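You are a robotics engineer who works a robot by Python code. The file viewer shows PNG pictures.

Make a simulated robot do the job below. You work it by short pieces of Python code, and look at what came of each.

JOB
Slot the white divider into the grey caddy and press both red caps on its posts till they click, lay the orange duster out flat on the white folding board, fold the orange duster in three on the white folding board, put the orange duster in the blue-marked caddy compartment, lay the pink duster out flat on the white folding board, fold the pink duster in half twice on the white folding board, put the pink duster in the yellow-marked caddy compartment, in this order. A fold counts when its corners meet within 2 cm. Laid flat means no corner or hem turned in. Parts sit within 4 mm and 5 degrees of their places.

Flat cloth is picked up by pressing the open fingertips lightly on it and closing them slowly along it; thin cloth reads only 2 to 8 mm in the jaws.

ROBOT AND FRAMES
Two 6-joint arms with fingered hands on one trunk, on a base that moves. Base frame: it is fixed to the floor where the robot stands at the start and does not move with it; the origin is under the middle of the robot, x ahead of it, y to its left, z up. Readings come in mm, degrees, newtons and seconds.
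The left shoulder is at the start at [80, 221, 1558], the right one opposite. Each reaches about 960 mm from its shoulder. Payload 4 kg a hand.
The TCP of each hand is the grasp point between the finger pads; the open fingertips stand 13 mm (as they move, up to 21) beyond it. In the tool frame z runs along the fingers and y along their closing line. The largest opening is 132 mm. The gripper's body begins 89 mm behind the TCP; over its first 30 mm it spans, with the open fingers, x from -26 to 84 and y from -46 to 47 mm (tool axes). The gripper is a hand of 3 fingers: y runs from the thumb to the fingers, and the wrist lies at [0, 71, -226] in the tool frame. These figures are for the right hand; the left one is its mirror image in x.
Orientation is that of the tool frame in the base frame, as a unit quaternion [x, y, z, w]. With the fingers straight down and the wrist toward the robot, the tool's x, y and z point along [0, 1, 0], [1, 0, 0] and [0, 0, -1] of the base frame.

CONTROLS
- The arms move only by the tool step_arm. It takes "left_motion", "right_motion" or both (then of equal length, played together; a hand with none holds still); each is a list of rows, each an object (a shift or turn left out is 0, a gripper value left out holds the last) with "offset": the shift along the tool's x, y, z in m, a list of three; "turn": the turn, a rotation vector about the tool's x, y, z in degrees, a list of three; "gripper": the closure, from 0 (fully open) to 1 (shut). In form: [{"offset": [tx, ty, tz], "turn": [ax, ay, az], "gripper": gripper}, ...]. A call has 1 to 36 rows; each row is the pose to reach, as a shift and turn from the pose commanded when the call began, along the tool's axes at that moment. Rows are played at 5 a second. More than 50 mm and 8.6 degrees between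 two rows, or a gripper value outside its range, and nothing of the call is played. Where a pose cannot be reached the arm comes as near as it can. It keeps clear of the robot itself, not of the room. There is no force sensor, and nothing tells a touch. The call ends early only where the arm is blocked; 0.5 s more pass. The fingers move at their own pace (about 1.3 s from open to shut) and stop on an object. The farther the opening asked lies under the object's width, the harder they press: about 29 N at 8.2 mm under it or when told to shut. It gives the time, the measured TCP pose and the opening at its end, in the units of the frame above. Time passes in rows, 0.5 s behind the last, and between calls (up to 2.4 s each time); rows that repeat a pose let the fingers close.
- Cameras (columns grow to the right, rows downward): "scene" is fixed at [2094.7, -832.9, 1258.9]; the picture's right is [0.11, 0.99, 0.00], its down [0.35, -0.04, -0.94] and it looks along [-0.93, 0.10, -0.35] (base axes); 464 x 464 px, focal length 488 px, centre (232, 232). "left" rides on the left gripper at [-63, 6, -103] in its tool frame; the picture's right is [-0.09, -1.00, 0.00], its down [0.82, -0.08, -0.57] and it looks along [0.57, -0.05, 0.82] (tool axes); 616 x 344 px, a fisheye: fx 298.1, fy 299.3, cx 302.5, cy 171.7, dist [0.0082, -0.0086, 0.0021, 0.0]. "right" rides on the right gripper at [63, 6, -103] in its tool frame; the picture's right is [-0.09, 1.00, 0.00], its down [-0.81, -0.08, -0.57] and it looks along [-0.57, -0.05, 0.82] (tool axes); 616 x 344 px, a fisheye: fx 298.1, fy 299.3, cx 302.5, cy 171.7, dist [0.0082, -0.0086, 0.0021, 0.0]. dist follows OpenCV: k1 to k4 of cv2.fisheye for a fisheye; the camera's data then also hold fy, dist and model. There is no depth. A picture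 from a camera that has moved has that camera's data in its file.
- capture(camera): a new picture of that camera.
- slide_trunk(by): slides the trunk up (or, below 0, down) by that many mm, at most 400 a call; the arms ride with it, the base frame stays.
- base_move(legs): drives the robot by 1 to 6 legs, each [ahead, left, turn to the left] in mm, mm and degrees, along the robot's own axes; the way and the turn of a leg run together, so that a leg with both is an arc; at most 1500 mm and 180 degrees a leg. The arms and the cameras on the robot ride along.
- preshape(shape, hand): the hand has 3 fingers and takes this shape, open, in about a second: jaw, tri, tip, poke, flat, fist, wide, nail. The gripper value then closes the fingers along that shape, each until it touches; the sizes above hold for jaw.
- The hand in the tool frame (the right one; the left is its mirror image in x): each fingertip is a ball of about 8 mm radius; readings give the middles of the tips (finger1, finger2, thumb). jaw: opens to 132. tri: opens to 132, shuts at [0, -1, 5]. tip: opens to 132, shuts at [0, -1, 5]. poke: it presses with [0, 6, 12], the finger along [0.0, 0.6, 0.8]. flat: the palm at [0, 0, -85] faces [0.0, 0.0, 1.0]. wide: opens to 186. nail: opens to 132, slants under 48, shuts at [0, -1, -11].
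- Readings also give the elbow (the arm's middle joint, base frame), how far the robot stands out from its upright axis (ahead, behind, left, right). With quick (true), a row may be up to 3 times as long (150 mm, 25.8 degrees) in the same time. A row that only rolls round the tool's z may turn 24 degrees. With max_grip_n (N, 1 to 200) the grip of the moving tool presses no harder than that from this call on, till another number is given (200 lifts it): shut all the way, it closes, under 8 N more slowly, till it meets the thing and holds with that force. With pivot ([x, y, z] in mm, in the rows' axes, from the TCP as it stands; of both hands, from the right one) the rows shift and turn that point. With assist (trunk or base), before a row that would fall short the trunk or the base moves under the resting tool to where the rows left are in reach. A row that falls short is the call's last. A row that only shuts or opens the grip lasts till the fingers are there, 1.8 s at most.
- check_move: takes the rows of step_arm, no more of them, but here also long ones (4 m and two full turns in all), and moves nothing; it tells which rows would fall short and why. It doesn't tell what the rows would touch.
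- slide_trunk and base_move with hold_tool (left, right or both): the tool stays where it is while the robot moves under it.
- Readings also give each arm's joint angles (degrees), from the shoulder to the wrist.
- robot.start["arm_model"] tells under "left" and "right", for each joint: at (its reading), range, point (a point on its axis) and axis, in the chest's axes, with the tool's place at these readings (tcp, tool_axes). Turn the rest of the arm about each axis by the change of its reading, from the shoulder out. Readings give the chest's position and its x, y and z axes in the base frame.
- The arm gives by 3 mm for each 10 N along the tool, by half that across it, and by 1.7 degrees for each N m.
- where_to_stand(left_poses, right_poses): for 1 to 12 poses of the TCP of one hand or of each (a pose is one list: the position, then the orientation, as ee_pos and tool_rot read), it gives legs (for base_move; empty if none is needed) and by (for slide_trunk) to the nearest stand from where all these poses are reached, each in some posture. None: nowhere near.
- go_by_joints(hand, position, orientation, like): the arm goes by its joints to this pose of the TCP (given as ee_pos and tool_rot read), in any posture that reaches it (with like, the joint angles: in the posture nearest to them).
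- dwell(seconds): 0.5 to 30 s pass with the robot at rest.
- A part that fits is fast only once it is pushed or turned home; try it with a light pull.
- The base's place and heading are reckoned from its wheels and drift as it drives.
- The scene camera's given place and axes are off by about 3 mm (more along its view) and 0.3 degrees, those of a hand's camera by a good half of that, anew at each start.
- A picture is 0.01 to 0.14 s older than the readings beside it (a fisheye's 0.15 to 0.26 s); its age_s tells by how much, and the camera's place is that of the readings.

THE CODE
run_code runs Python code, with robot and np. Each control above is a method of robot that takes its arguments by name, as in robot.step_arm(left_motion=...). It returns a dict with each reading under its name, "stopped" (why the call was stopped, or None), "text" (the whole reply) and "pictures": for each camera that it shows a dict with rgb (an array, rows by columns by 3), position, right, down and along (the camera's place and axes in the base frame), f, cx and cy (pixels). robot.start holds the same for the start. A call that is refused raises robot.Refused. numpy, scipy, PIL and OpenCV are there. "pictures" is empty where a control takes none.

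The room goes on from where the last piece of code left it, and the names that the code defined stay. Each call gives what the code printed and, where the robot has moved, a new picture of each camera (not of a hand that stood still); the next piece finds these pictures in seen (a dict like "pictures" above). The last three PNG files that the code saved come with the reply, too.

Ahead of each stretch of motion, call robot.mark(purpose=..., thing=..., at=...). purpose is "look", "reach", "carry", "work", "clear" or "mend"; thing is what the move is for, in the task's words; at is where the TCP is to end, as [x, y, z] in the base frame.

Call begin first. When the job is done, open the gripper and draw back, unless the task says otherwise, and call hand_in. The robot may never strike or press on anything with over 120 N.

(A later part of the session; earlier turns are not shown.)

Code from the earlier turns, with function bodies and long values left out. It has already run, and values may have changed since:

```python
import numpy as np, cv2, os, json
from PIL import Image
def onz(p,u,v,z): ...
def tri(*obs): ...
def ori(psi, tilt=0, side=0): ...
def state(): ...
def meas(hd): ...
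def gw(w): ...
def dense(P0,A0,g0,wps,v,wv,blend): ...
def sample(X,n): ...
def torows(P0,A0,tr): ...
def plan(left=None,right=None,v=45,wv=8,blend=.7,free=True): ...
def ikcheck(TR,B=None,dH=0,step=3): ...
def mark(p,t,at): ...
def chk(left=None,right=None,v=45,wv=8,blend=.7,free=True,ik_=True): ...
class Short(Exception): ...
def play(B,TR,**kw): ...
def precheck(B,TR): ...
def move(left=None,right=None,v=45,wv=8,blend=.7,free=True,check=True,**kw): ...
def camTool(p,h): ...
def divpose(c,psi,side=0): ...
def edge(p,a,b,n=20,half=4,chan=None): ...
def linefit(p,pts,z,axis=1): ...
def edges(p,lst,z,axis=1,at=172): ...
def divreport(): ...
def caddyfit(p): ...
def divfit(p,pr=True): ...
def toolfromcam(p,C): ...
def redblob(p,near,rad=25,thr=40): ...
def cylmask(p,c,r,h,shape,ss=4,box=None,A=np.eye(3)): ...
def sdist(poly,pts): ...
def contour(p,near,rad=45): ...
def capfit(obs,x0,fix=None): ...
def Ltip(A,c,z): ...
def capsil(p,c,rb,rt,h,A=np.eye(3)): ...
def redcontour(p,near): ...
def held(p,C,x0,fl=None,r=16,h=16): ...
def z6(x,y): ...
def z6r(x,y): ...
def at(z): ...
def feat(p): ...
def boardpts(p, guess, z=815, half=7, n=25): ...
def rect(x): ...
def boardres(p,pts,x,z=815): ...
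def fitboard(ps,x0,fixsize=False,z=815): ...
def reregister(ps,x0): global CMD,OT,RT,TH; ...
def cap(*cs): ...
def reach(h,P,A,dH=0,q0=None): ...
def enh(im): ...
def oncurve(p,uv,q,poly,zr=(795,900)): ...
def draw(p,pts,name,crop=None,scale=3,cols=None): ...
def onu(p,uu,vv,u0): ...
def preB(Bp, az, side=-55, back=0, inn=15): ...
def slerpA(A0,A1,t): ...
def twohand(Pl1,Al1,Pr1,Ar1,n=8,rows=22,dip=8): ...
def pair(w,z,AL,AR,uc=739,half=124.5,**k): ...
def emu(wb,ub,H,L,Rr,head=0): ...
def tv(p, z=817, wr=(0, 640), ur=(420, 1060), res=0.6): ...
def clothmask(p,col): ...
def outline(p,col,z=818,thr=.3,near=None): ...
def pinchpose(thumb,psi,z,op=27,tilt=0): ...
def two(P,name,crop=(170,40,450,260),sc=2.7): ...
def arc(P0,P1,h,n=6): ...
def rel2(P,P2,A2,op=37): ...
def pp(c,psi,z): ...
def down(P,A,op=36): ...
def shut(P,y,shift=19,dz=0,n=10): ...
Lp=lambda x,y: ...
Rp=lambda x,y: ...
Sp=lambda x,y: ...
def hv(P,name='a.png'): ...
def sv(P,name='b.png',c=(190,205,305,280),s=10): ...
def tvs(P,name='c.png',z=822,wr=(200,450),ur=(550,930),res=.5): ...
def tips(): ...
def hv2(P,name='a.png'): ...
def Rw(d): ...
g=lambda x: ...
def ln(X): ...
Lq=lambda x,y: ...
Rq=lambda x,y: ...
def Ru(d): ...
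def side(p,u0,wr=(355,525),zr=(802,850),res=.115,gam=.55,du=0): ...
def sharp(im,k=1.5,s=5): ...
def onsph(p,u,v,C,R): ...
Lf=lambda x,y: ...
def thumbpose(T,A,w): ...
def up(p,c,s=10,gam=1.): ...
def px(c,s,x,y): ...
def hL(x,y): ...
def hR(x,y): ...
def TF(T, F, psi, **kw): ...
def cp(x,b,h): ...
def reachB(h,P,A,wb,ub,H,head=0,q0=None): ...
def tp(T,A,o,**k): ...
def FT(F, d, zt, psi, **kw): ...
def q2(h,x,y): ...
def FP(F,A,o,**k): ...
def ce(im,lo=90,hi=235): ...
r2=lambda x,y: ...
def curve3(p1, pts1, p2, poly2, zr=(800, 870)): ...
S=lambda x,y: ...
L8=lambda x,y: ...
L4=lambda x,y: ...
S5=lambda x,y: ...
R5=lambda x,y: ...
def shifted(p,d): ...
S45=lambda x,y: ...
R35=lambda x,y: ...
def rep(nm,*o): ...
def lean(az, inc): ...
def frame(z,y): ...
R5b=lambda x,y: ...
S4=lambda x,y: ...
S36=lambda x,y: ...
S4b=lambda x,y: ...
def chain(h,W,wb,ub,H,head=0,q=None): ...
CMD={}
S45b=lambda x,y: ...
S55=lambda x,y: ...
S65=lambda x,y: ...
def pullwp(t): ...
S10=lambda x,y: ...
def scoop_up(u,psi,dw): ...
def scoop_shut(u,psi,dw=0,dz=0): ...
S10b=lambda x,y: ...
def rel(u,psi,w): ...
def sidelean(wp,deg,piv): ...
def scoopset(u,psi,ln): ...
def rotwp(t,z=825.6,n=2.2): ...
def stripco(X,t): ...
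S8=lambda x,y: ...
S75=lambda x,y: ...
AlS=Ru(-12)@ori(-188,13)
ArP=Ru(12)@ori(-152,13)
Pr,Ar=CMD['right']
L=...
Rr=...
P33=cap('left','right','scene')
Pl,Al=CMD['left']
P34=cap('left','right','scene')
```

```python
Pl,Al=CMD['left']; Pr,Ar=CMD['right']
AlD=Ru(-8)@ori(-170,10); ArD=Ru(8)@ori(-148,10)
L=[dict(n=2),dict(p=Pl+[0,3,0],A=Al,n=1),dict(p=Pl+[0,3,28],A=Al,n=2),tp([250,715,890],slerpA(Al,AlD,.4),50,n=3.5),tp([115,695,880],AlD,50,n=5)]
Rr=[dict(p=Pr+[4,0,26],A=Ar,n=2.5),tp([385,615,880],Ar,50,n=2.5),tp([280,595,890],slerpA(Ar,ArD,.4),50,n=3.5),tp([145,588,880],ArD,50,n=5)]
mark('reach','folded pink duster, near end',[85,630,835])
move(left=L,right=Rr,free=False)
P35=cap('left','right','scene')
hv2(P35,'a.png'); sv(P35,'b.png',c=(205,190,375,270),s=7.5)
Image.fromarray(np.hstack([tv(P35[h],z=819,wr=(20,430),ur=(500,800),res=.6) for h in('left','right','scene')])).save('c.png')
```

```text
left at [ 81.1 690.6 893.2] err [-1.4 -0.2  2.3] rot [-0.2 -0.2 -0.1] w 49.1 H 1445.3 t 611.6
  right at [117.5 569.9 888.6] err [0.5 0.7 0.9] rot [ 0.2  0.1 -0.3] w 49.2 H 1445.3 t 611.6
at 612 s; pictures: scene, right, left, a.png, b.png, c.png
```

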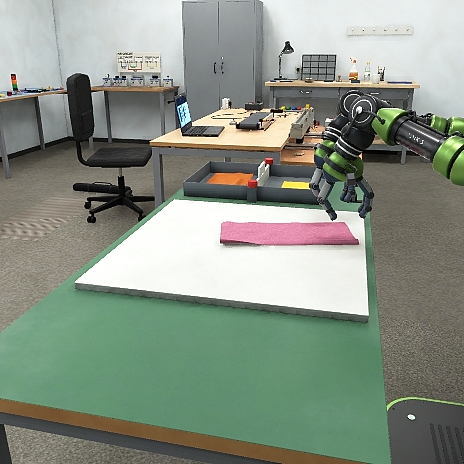

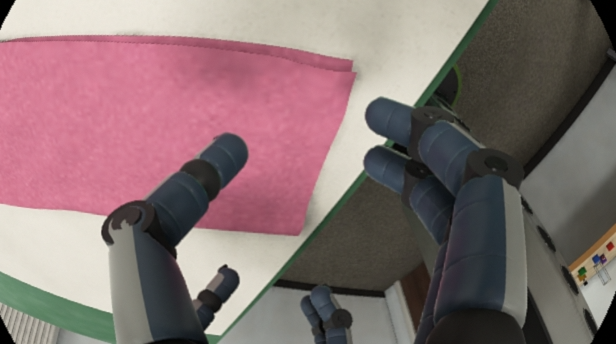

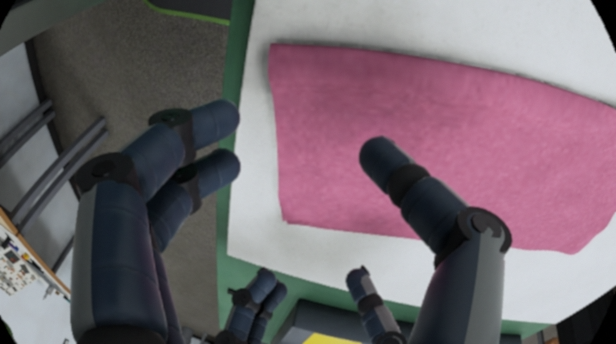

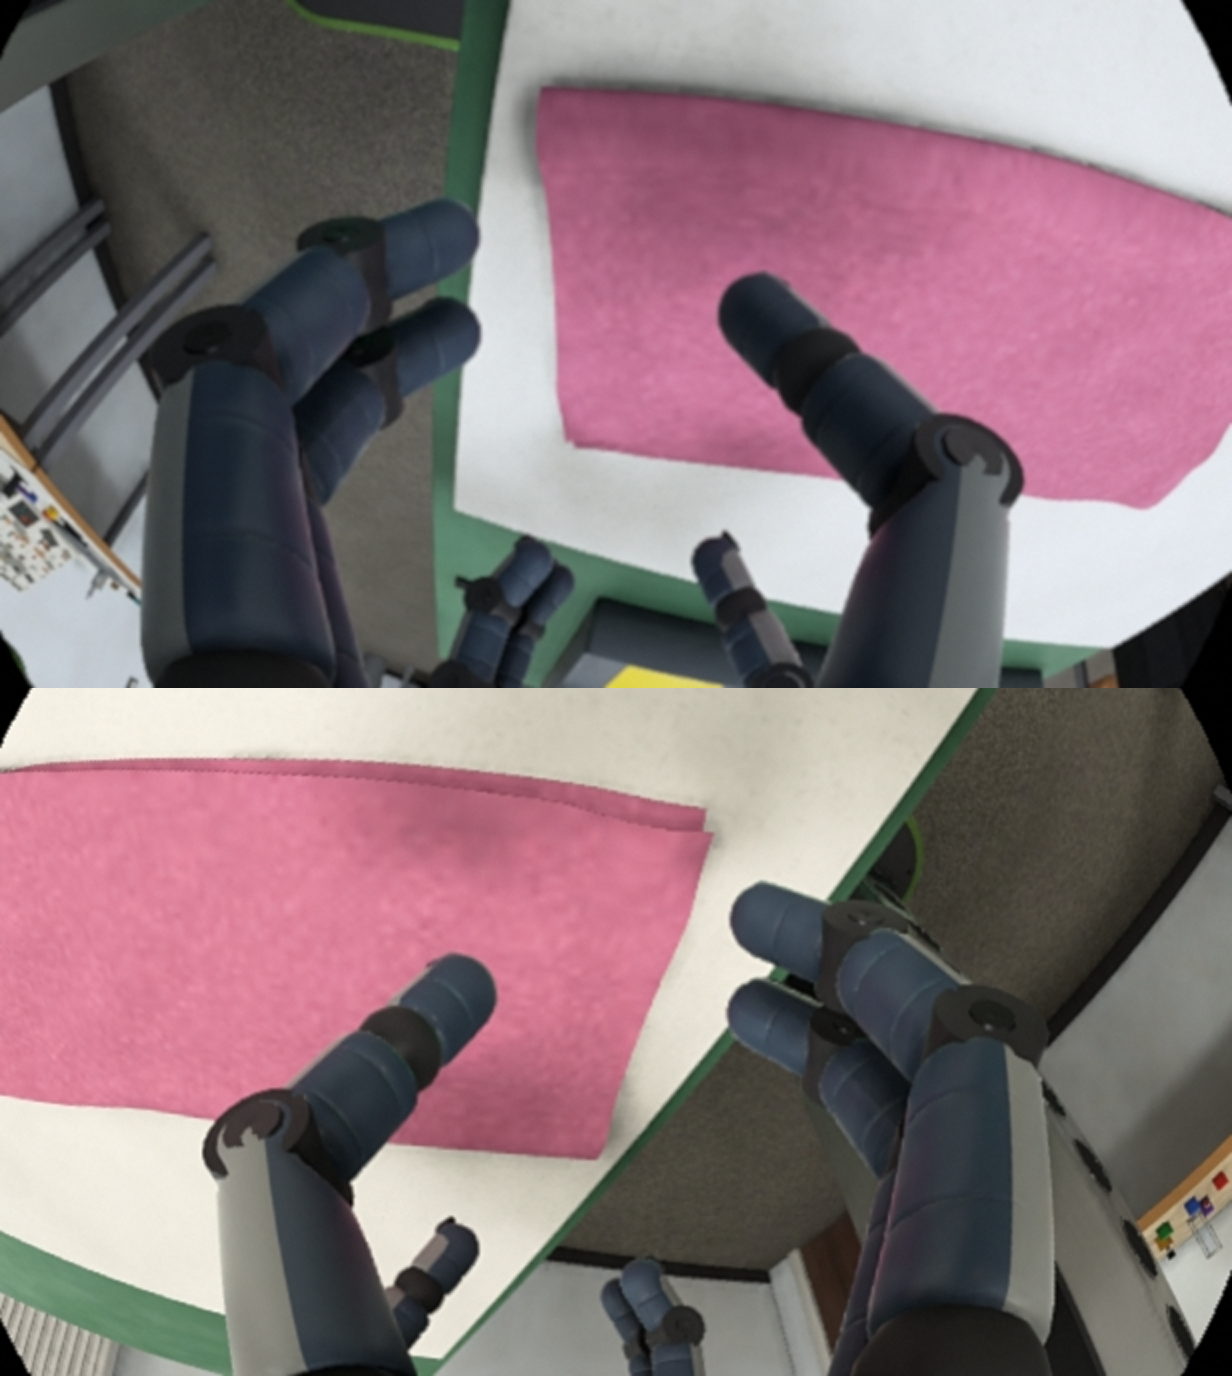

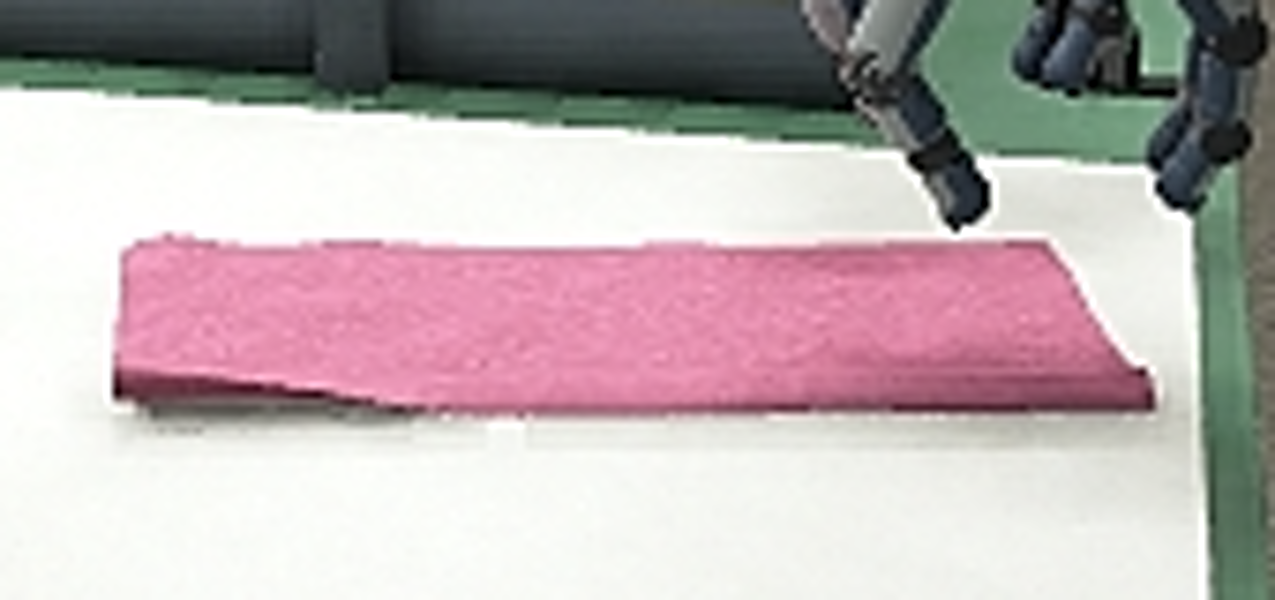

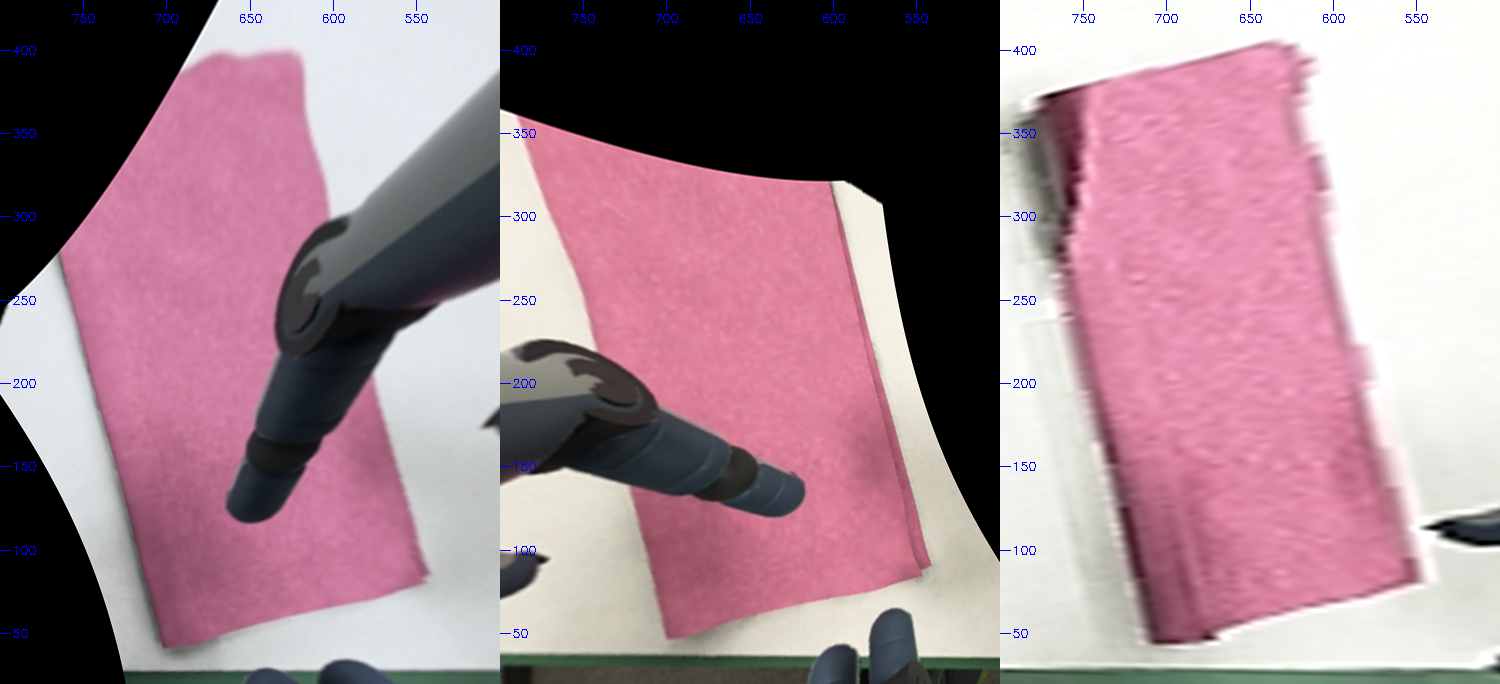

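```python
T0L=np.array([99,686.]); T0R=np.array([127.,584.]); dd=np.linalg.norm(T0L-T0R); a00=np.degrees(np.arctan2(-(T0L-T0R)[0],(T0L-T0R)[1])); print(dd,a00)
Ma=(T0L+T0R)/2; Mb=np.array([39.5,640.])
def dragwp(t,z=824.2,n=2):
    k=min(1,t*1.25); a=np.radians(a00-14.3*k); e=np.array([-np.sin(a),np.cos(a)]); M=Ma+(Mb-Ma)*t
    return tp([*(M+e*dd/2),z],Ru(-8)@ori(-170-14*k,10),50,n=n), tp([*(M-e*dd/2),z-.5],Ru(8)@ori(-148-10*k,10),50,n=n)
a=dragwp(0,842,3); b=dragwp(0,824.2,3)
move(left=[a[0],b[0]],right=[a[1],b[1]]); tips()
W=[dragwp(t) for t in (.2,.4,.6)]
mark('work','slide the folded pink duster to the edge',[8,636,833])
move(left=[w[0] for w in W],right=[w[1] for w in W],free=False); tips()
P36=cap('left','right','scene')
hv2(P36,'a.png'); sv(P36,'b.png',c=(220,190,390,270),s=7.5)
Image.fromarray(np.hstack([tv(P36[h],z=819,wr=(-20,390),ur=(500,800),res=.6) for h in('left','right','scene')])).save('c.png')
```

```text
105.77334257741882 15.35013649242442
  left at [ 65.9 682.8 837.5] err [-0.6  1.1  2.4] rot [ 0.4 -0.1  0. ] w 48.7 H 1443.7 t 613.4
  right at [ 99.9 566.5 833.8] err [0.9 1.3 2.4] rot [ 0.1 -0.6  0.3] w 48.5 H 1443.7 t 613.4
left [[31.0, 689.6, 837.0], [36.1, 665.8, 840.1], [97.5, 686.8, 828.2]]
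right [[78.0, 538.7, 829.9], [66.1, 559.4, 833.0], [127.1, 584.8, 826.5]]
  left at [ 33.7 692.9 836. ] err [2.1 0.5 1.7] rot [ 0.2 -0.8  0.1] w 48.0 H 1443.5 t 615.4
  right at [ 44.4 570.4 834.6] err [1.3 0.1 2.7] rot [ 0.1 -0.9  0.5] w 49.1 H 1443.5 t 615.4
left [[0.7, 705.8, 834.2], [1.3, 681.5, 837.5], [65.9, 691.1, 827.8]]
right [[19.1, 545.6, 830.9], [9.9, 567.7, 834.3], [74.4, 584.8, 827.7]]
at 615 s; pictures: scene, right, left, a.png, b.png, c.png
```

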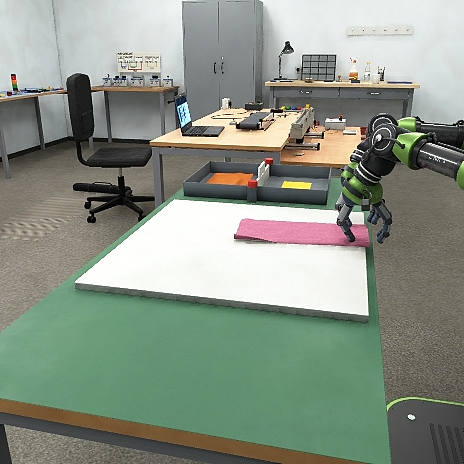

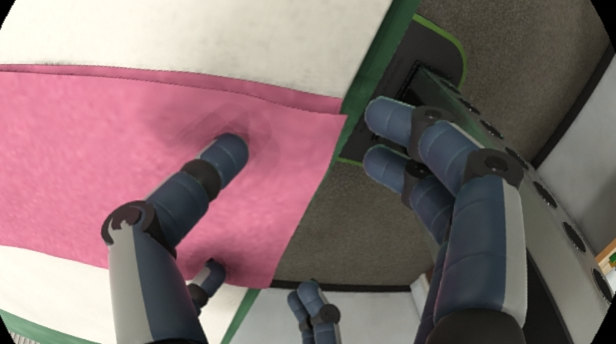

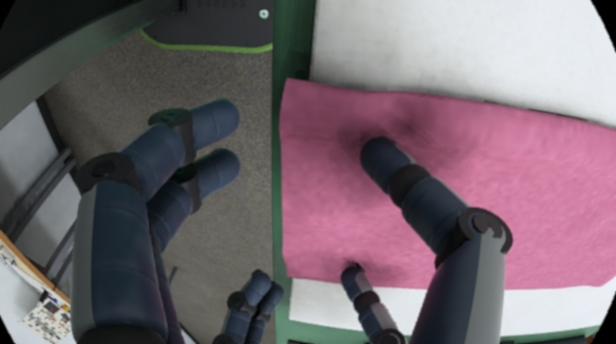

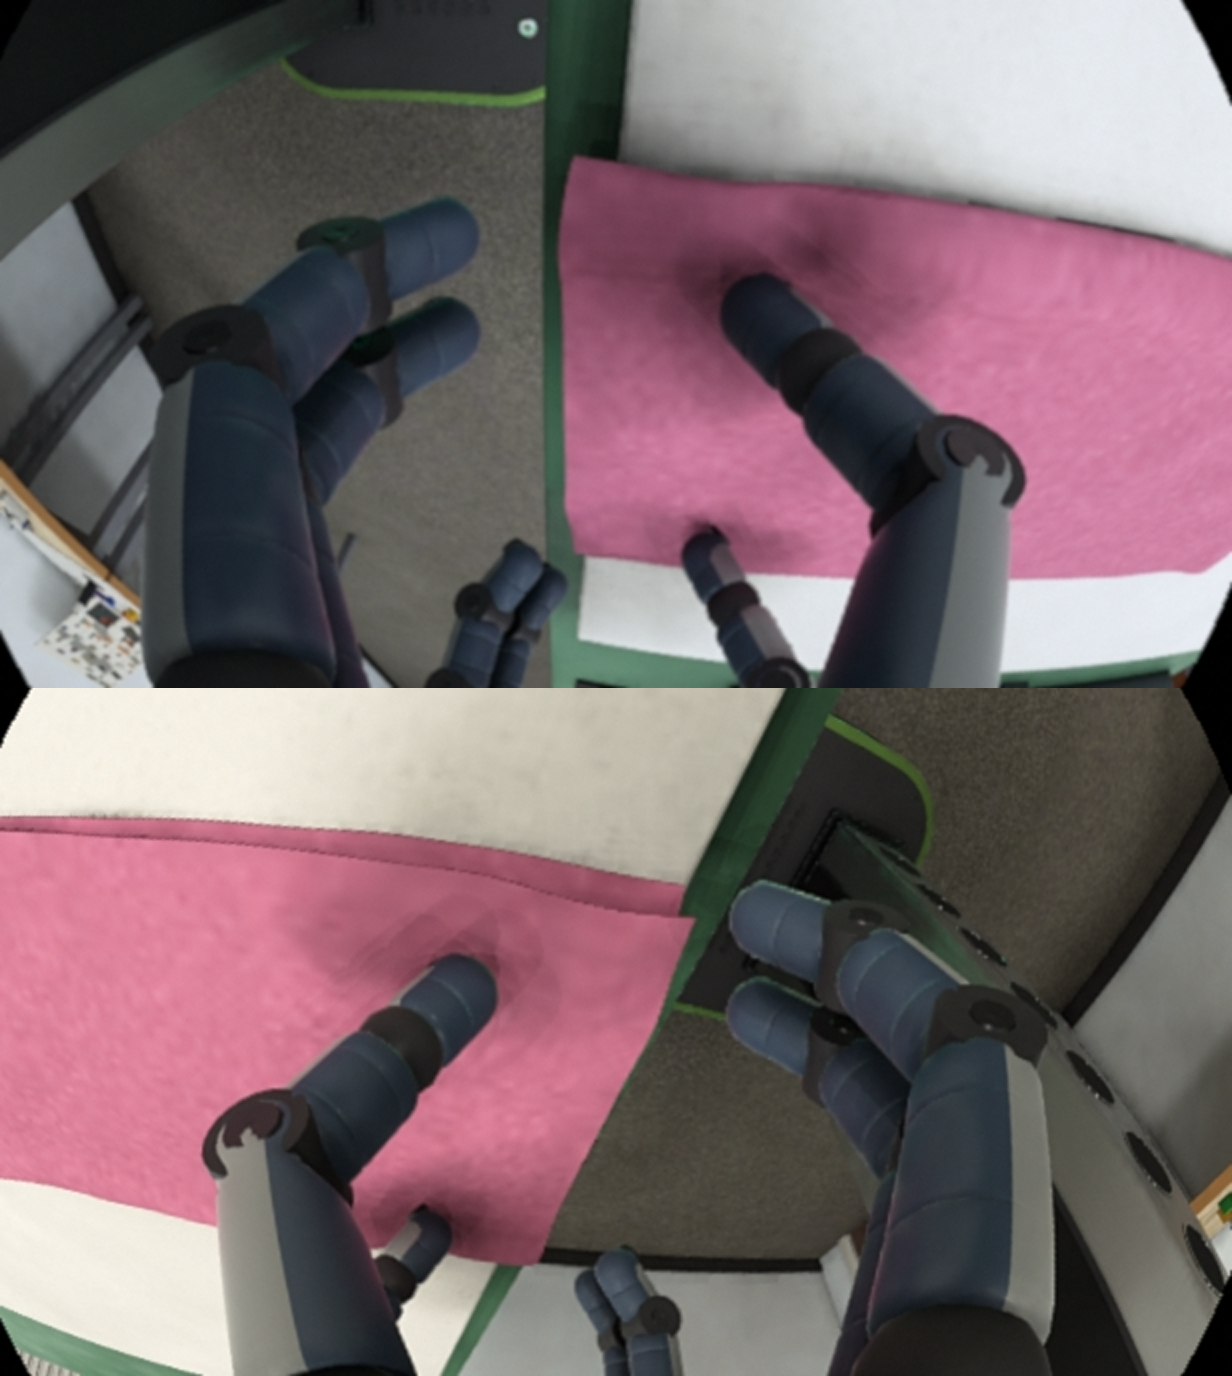

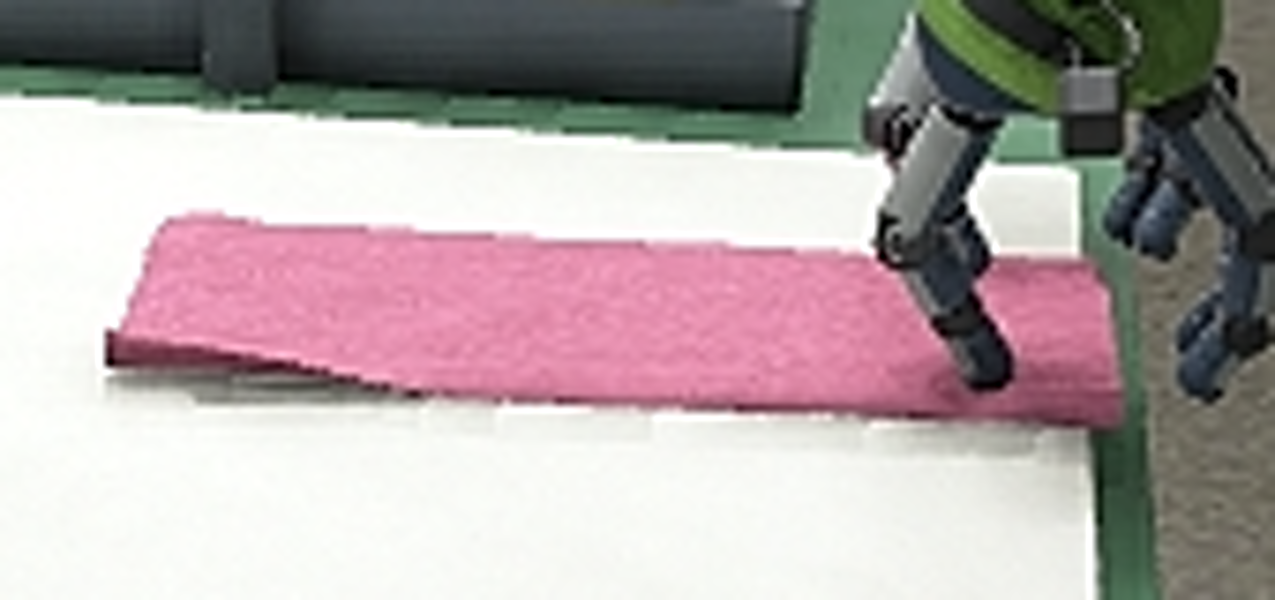

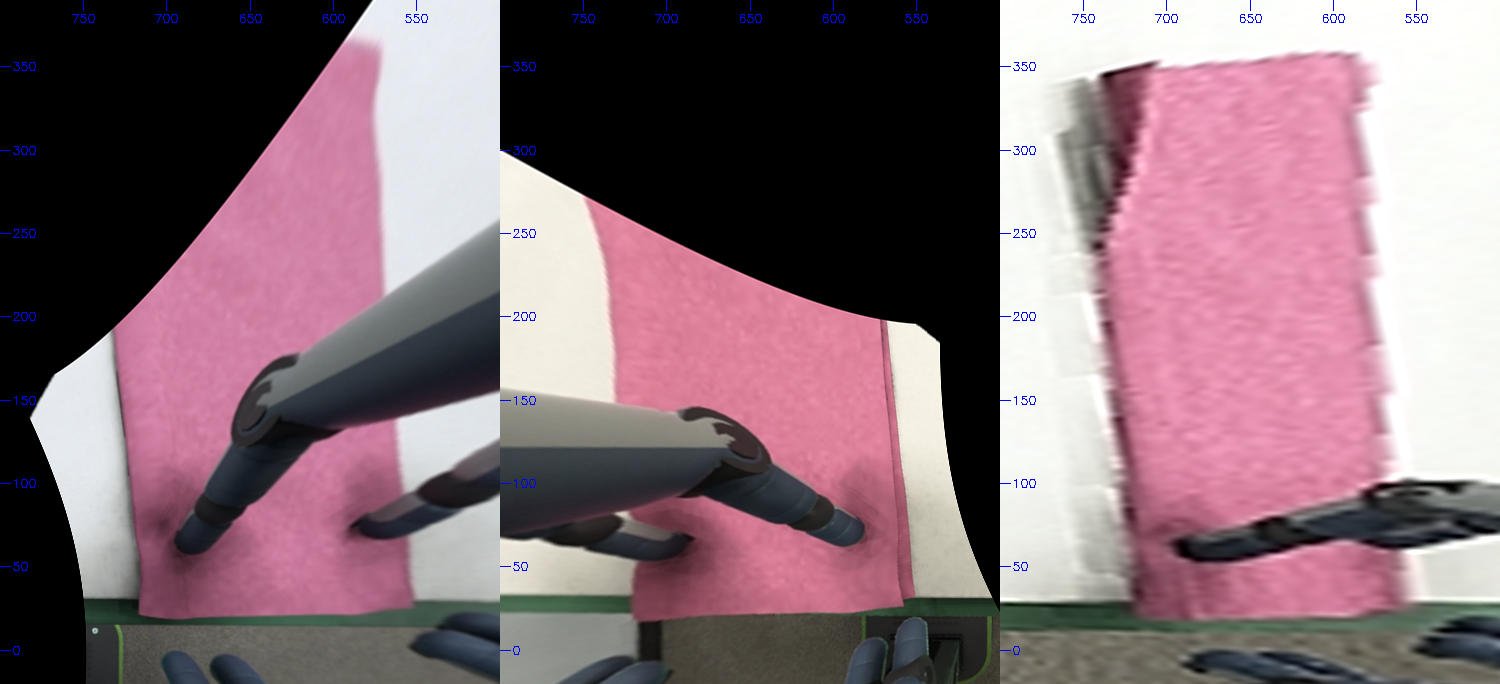

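```python
AlE=Ru(-8)@ori(-184,10); ArE=Ru(8)@ori(-158,10)
move(left=[tp([36.5,693,824.2],AlE,50,n=5)],right=[tp([34.5,587,823.7],ArE,50,n=5)],free=False); tips()
P37=cap('left','right','scene')
hv2(P37,'a.png'); sv(P37,'b.png',c=(230,190,400,270),s=7.5)
```

```text
left at [  3.8 696.6 835.8] err [ 0.3 -0.1  1.8] rot [-0.1 -0.7  0.2] w 49.8 H 1443.5 t 617.3
  right at [  5.7 574.7 834.6] err [1.8 1.4 2.5] rot [ 0.1 -0.8  0.1] w 48.9 H 1443.5 t 617.3
left [[-28.3, 711.4, 833.8], [-29.2, 687.1, 837.1], [36.4, 693.0, 826.7]]
right [[-20.9, 551.2, 831.1], [-28.9, 573.7, 834.5], [36.3, 587.6, 827.4]]
at 617 s; pictures: scene, right, left, a.png, b.png
```

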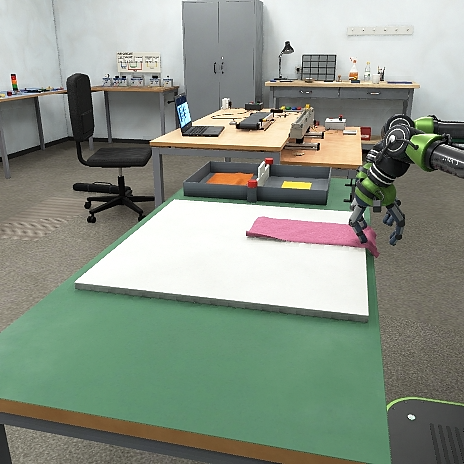

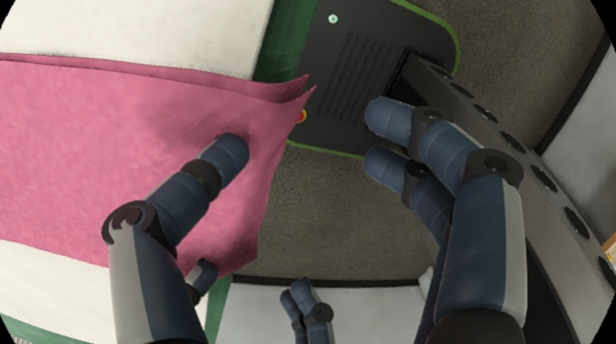

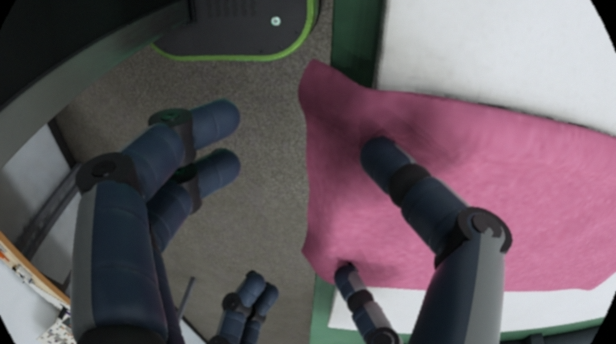

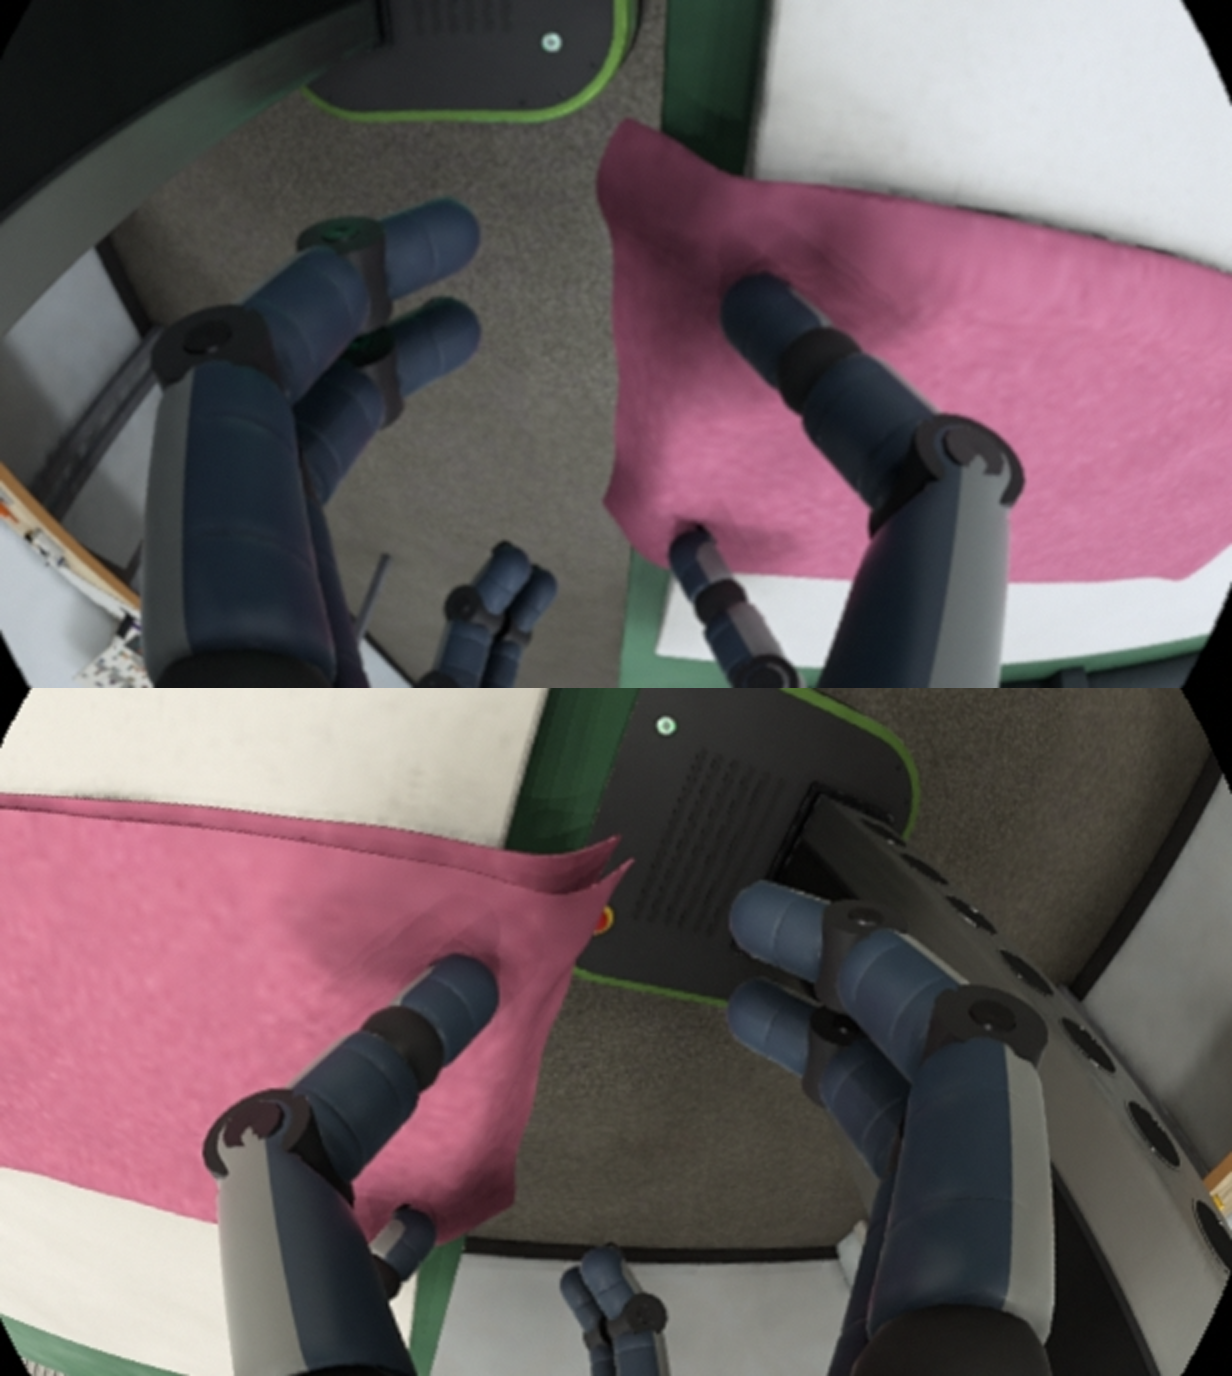

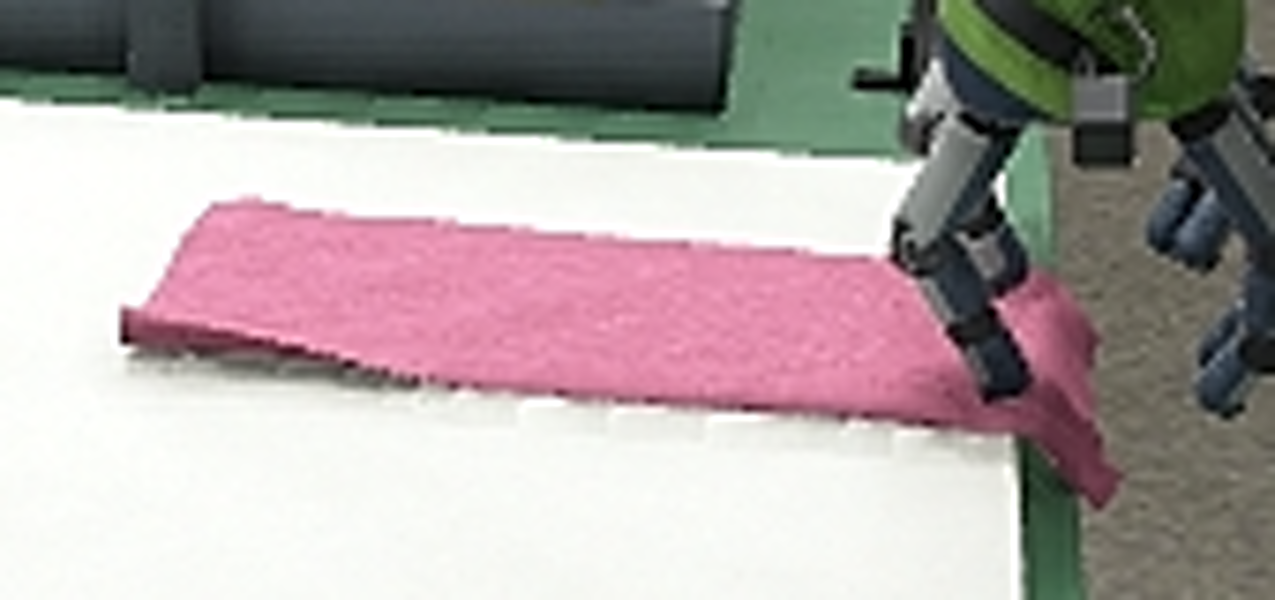

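```python
S75b=lambda x,y: px((230,190),7.5,x,y)
print('NL',tri((P37['left'],*q2('left',628,118)),(P37['scene'],*S75b(1100,510))))
print('NL2',tri((P37['left'],*q2('left',597,180)),(P37['scene'],*S75b(1124,475)),(P37['right'],*q2('right',514,1203))))
print('NR upper',tri((P37['left'],*q2('left',603,503)),(P37['right'],*q2('right',634,859))))
polyL=[q2('left',*p) for p in [(597,180),(612,240),(614,320),(618,390),(612,460),(603,503)]]
print(curve3(P37['right'],[q2('right',*p) for p in [(605,900),(575,965),(545,1040),(528,1110),(515,1170)]],P37['left'],polyL,zr=(775,815)))
for z in (790,795): print('NR lower',onz(P37['right'],*q2('right',620,836),z).round(1))
print('table L',[onz(P37['left'],*q2('left',*p),800).round(1) for p in [(667,10),(660,130),(631,555)]])
print('table R',[onz(P37['right'],*q2('right',*p),800).round(1) for p in [(634,700),(591,840),(462,1250)]])
print('sides',onz(P37['left'],*q2('left',760,181),820).round(1),onz(P37['left'],*q2('left',1100,238),820).round(1),onz(P37['right'],*q2('right',503,848),817).round(1),onz(P37['right'],*q2('right',490,878),820).round(1),onz(P37['right'],*q2('right',20,795),817).round(1))
```

```text
NL (array([  1.4, 720.6, 793.2]), [1.1, 1.1])
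NL2 (array([ -5. , 706.3, 799.6]), [1.3, 2.1, 0.8])
NR upper (array([ -3.3, 560.4, 794.5]), [0.6, 0.6])
[([-1.2, 574.7, 792.0], np.float64(0.1)), ([0.5, 597.1, 791.0], np.float64(0.2)), ([-2.1, 639.3, 776.0], np.float64(0.1)), ([-1.4, 664.3, 786.5], np.float64(0.3)), ([1.7, 674.6, 806.0], np.float64(0.1))]
NR lower [  0.2 557.1 790. ]
NR lower [  1.6 555.3 795. ]
table L [array([ 10.9, 748.5, 800. ]), array([ 10.7, 720.9, 800. ]), array([ 11. , 528.4, 800. ])]
table R [array([ 10.3, 522.1, 800. ]), array([  9.2, 556.2, 800. ]), array([ 11.5, 748.6, 800. ])]
sides [ 32.1 720.3 820. ] [113.7 722.  820. ] [ 29.7 555.5 817. ] [ 31.  561.2 820. ] [148.  556.9 817. ]
at 617 s; pictures: none, as the robot has not moved
```

```python
uL,uR,pL,pR=699,584.5,-182,-161
def SL(F,d,zt,psi,ln,**k): return sidelean(FT(F,d,zt,psi,**k),ln,F)
L=[tp([31.5,693,824.2],AlE,50,n=2),tp([33,693,839],AlE,52,n=2),SL([-32,uL,820],100,843,pL,-8,n=2.5),SL([-24,uL,769],113,838,pL,-8,n=4.5),SL([1,uL,769],113,838,pL,-8,n=3)]
Rr=[tp([29.5,587,823.7],ArE,50,n=2),tp([31,587,839],ArE,52,n=2),SL([-34,uR-8,820],100,843,pR,8,n=2.5),SL([-27,uR-4,769],113,838,pR,8,n=4.5),SL([-3,uR,769],113,838,pR,8,n=3)]
print(chain('right',Rr[2:],-303.1,744.8,1443.5),chain('left',L[2:],-303.1,744.8,1443.5))
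mark('reach','folded pink duster, near end',[45,640,810])
move(left=L,right=Rr,free=False); tips()
P38=cap('left','right','scene')
hv2(P38,'a.png'); sv(P38,'b.png',c=(320,190,420,290),s=10)
```

```text
[([-1, -39, 120, 37, -33, 143], 0.0), ([6, -40, 106, 103, -27, 75], 0.0), ([2, -37, 105, 102, -23, 78], 0.0)] [([-62, -18, 108, -47, -62, -104], 0.0), ([-72, -18, 95, -75, -64, -76], 0.0), ([-66, -17, 94, -76, -59, -77], 0.0)]
  left at [ 54.  703.8 806. ] err [-0.7  1.3 -1.2] rot [0.2 0.3 0.2] w 117.0 H 1443.4 t 621.0
  right at [ 46.  597.6 809.2] err [-1.9  1.1 -0.1] rot [ 0.1 -0.1  0. ] w 114.1 H 1443.4 t 621.0
left [[2.4, 712.0, 765.7], [-0.2, 688.6, 769.5], [113.6, 706.4, 837.2]]
right [[0.4, 574.7, 767.6], [-8.2, 597.1, 771.2], [101.7, 613.0, 842.7]]
at 621 s; pictures: scene, right, left, a.png, b.png
```

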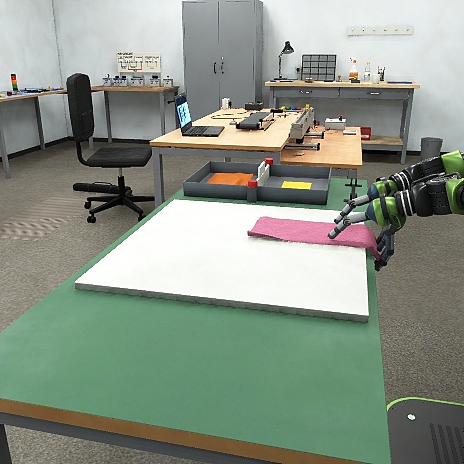

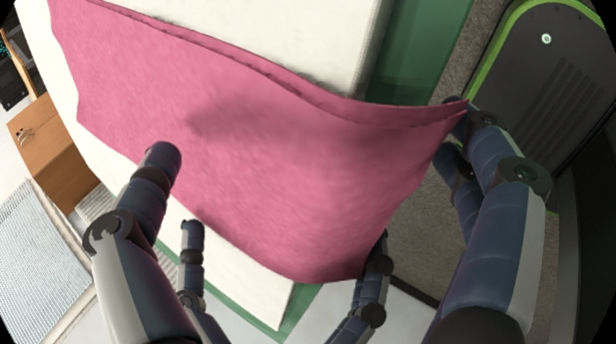

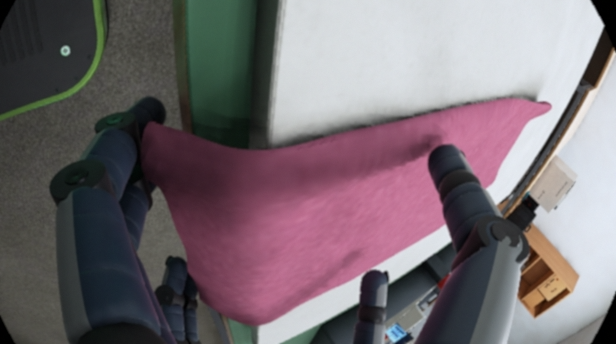

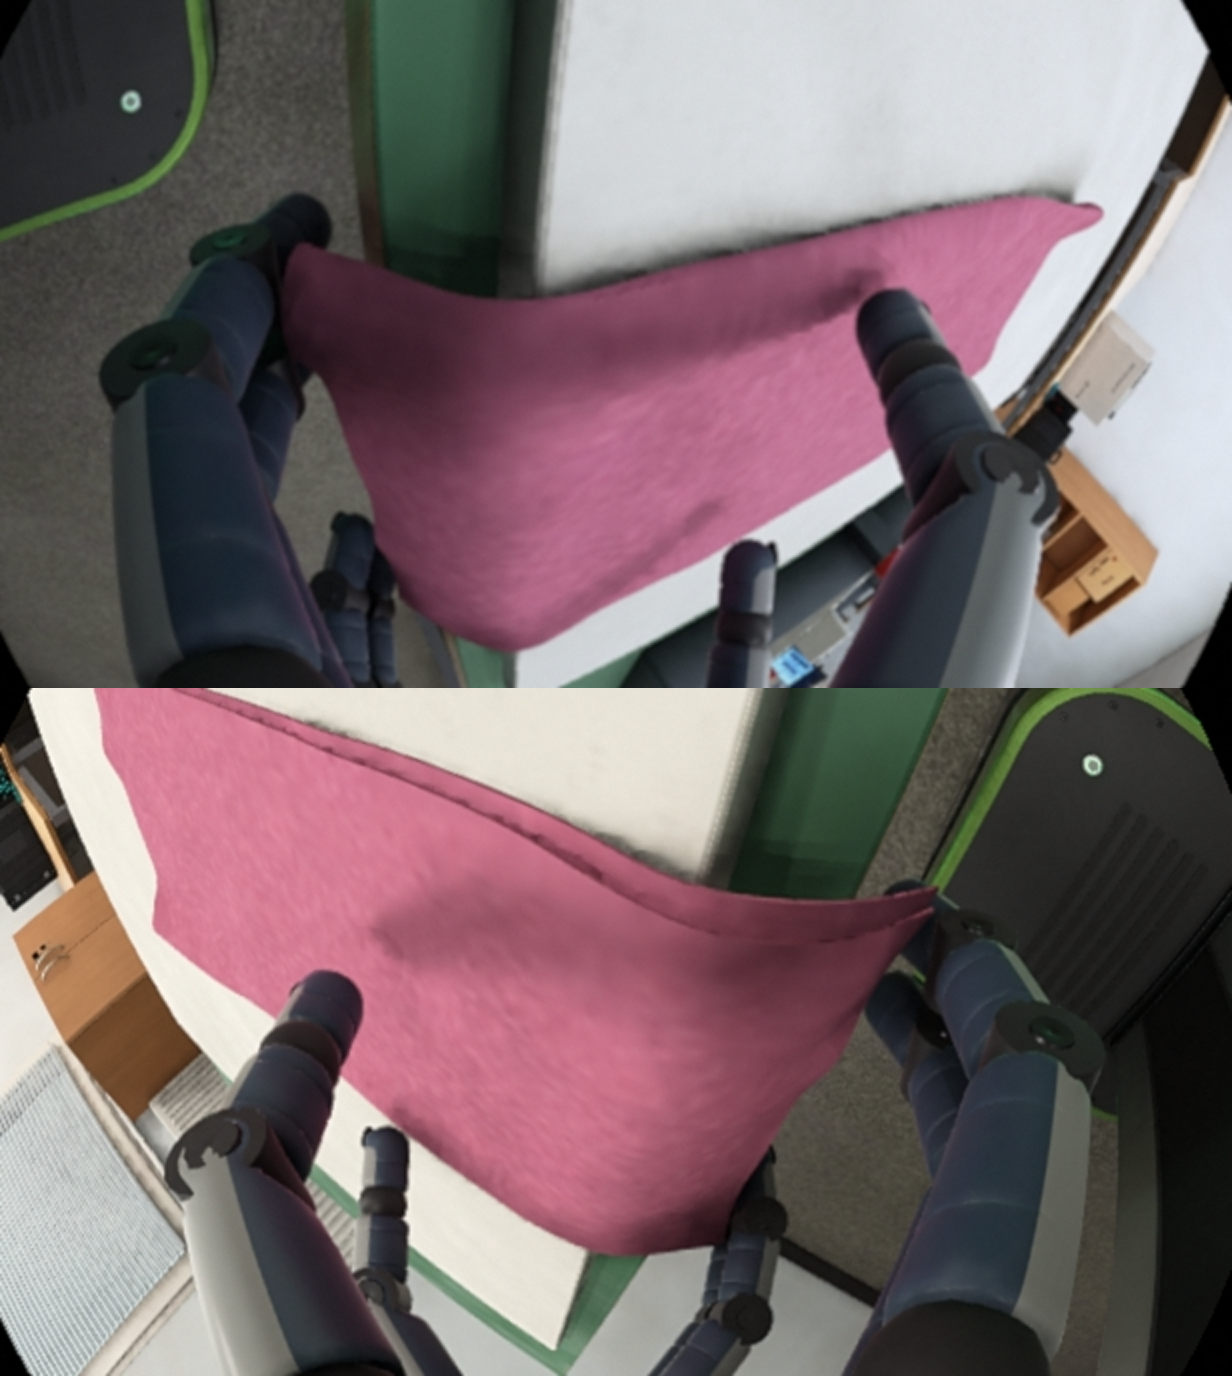

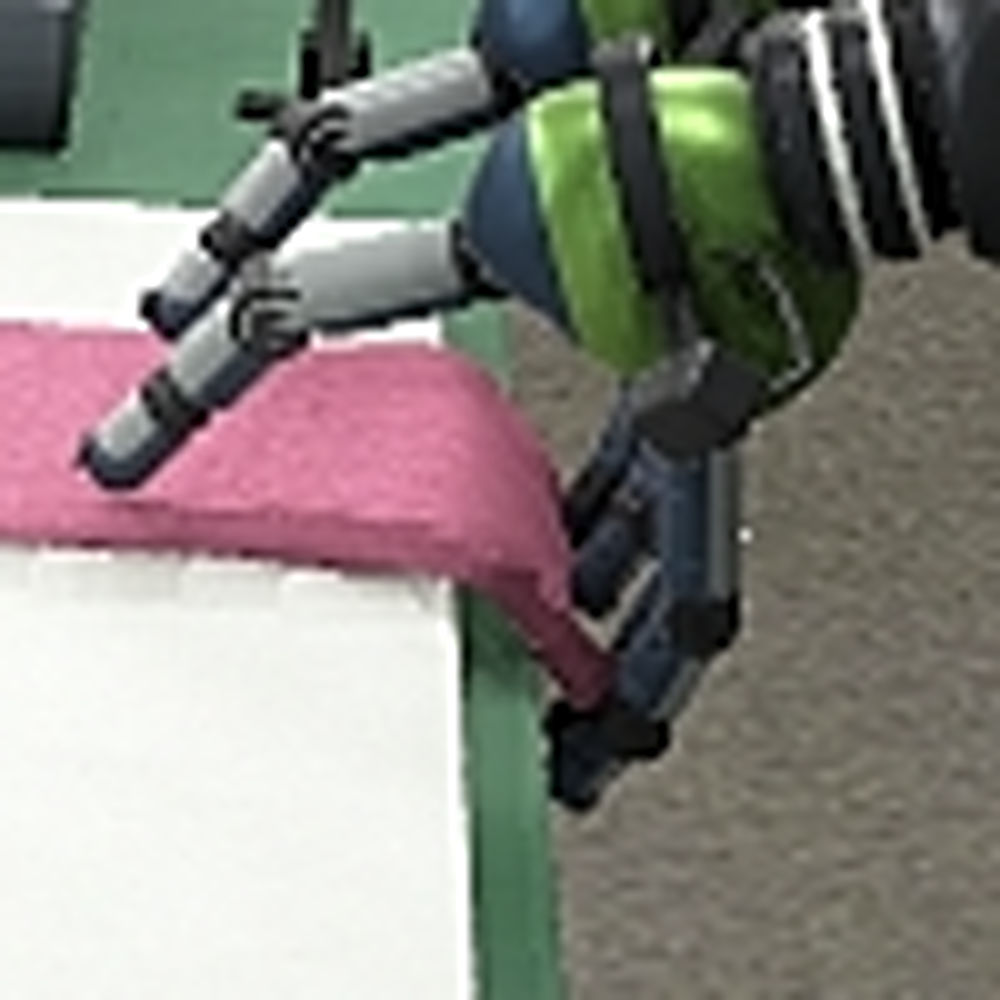

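```python
P38b=cap('left','right','scene'); hv2(P38b); sv(P38b); state(); tips()
```

```text
t 621.0 base [-303.2  744.8] -0.1 H 1443.4
left [ 54.  703.8 806. ] y [-0.86, -0.04, -0.51] z [0.512, -0.132, -0.849] psi -177.2 w 117.0 [-66.8, -17.3, 0.0, 94.4, -75.7, -60.0, -77.3]
right [ 46.  597.6 809.2] y [-0.81, -0.2, -0.55] z [0.489, 0.287, -0.824] psi -165.9 w 114.1 [0.7, -37.9, 0.0, 104.9, 104.3, -21.9, 76.0]
left [[2.4, 712.0, 765.7], [-0.2, 688.6, 769.5], [113.6, 706.4, 837.2]]
right [[0.4, 574.7, 767.6], [-8.2, 597.1, 771.2], [101.7, 613.0, 842.7]]
at 621 s; pictures: a.png, b.png
```

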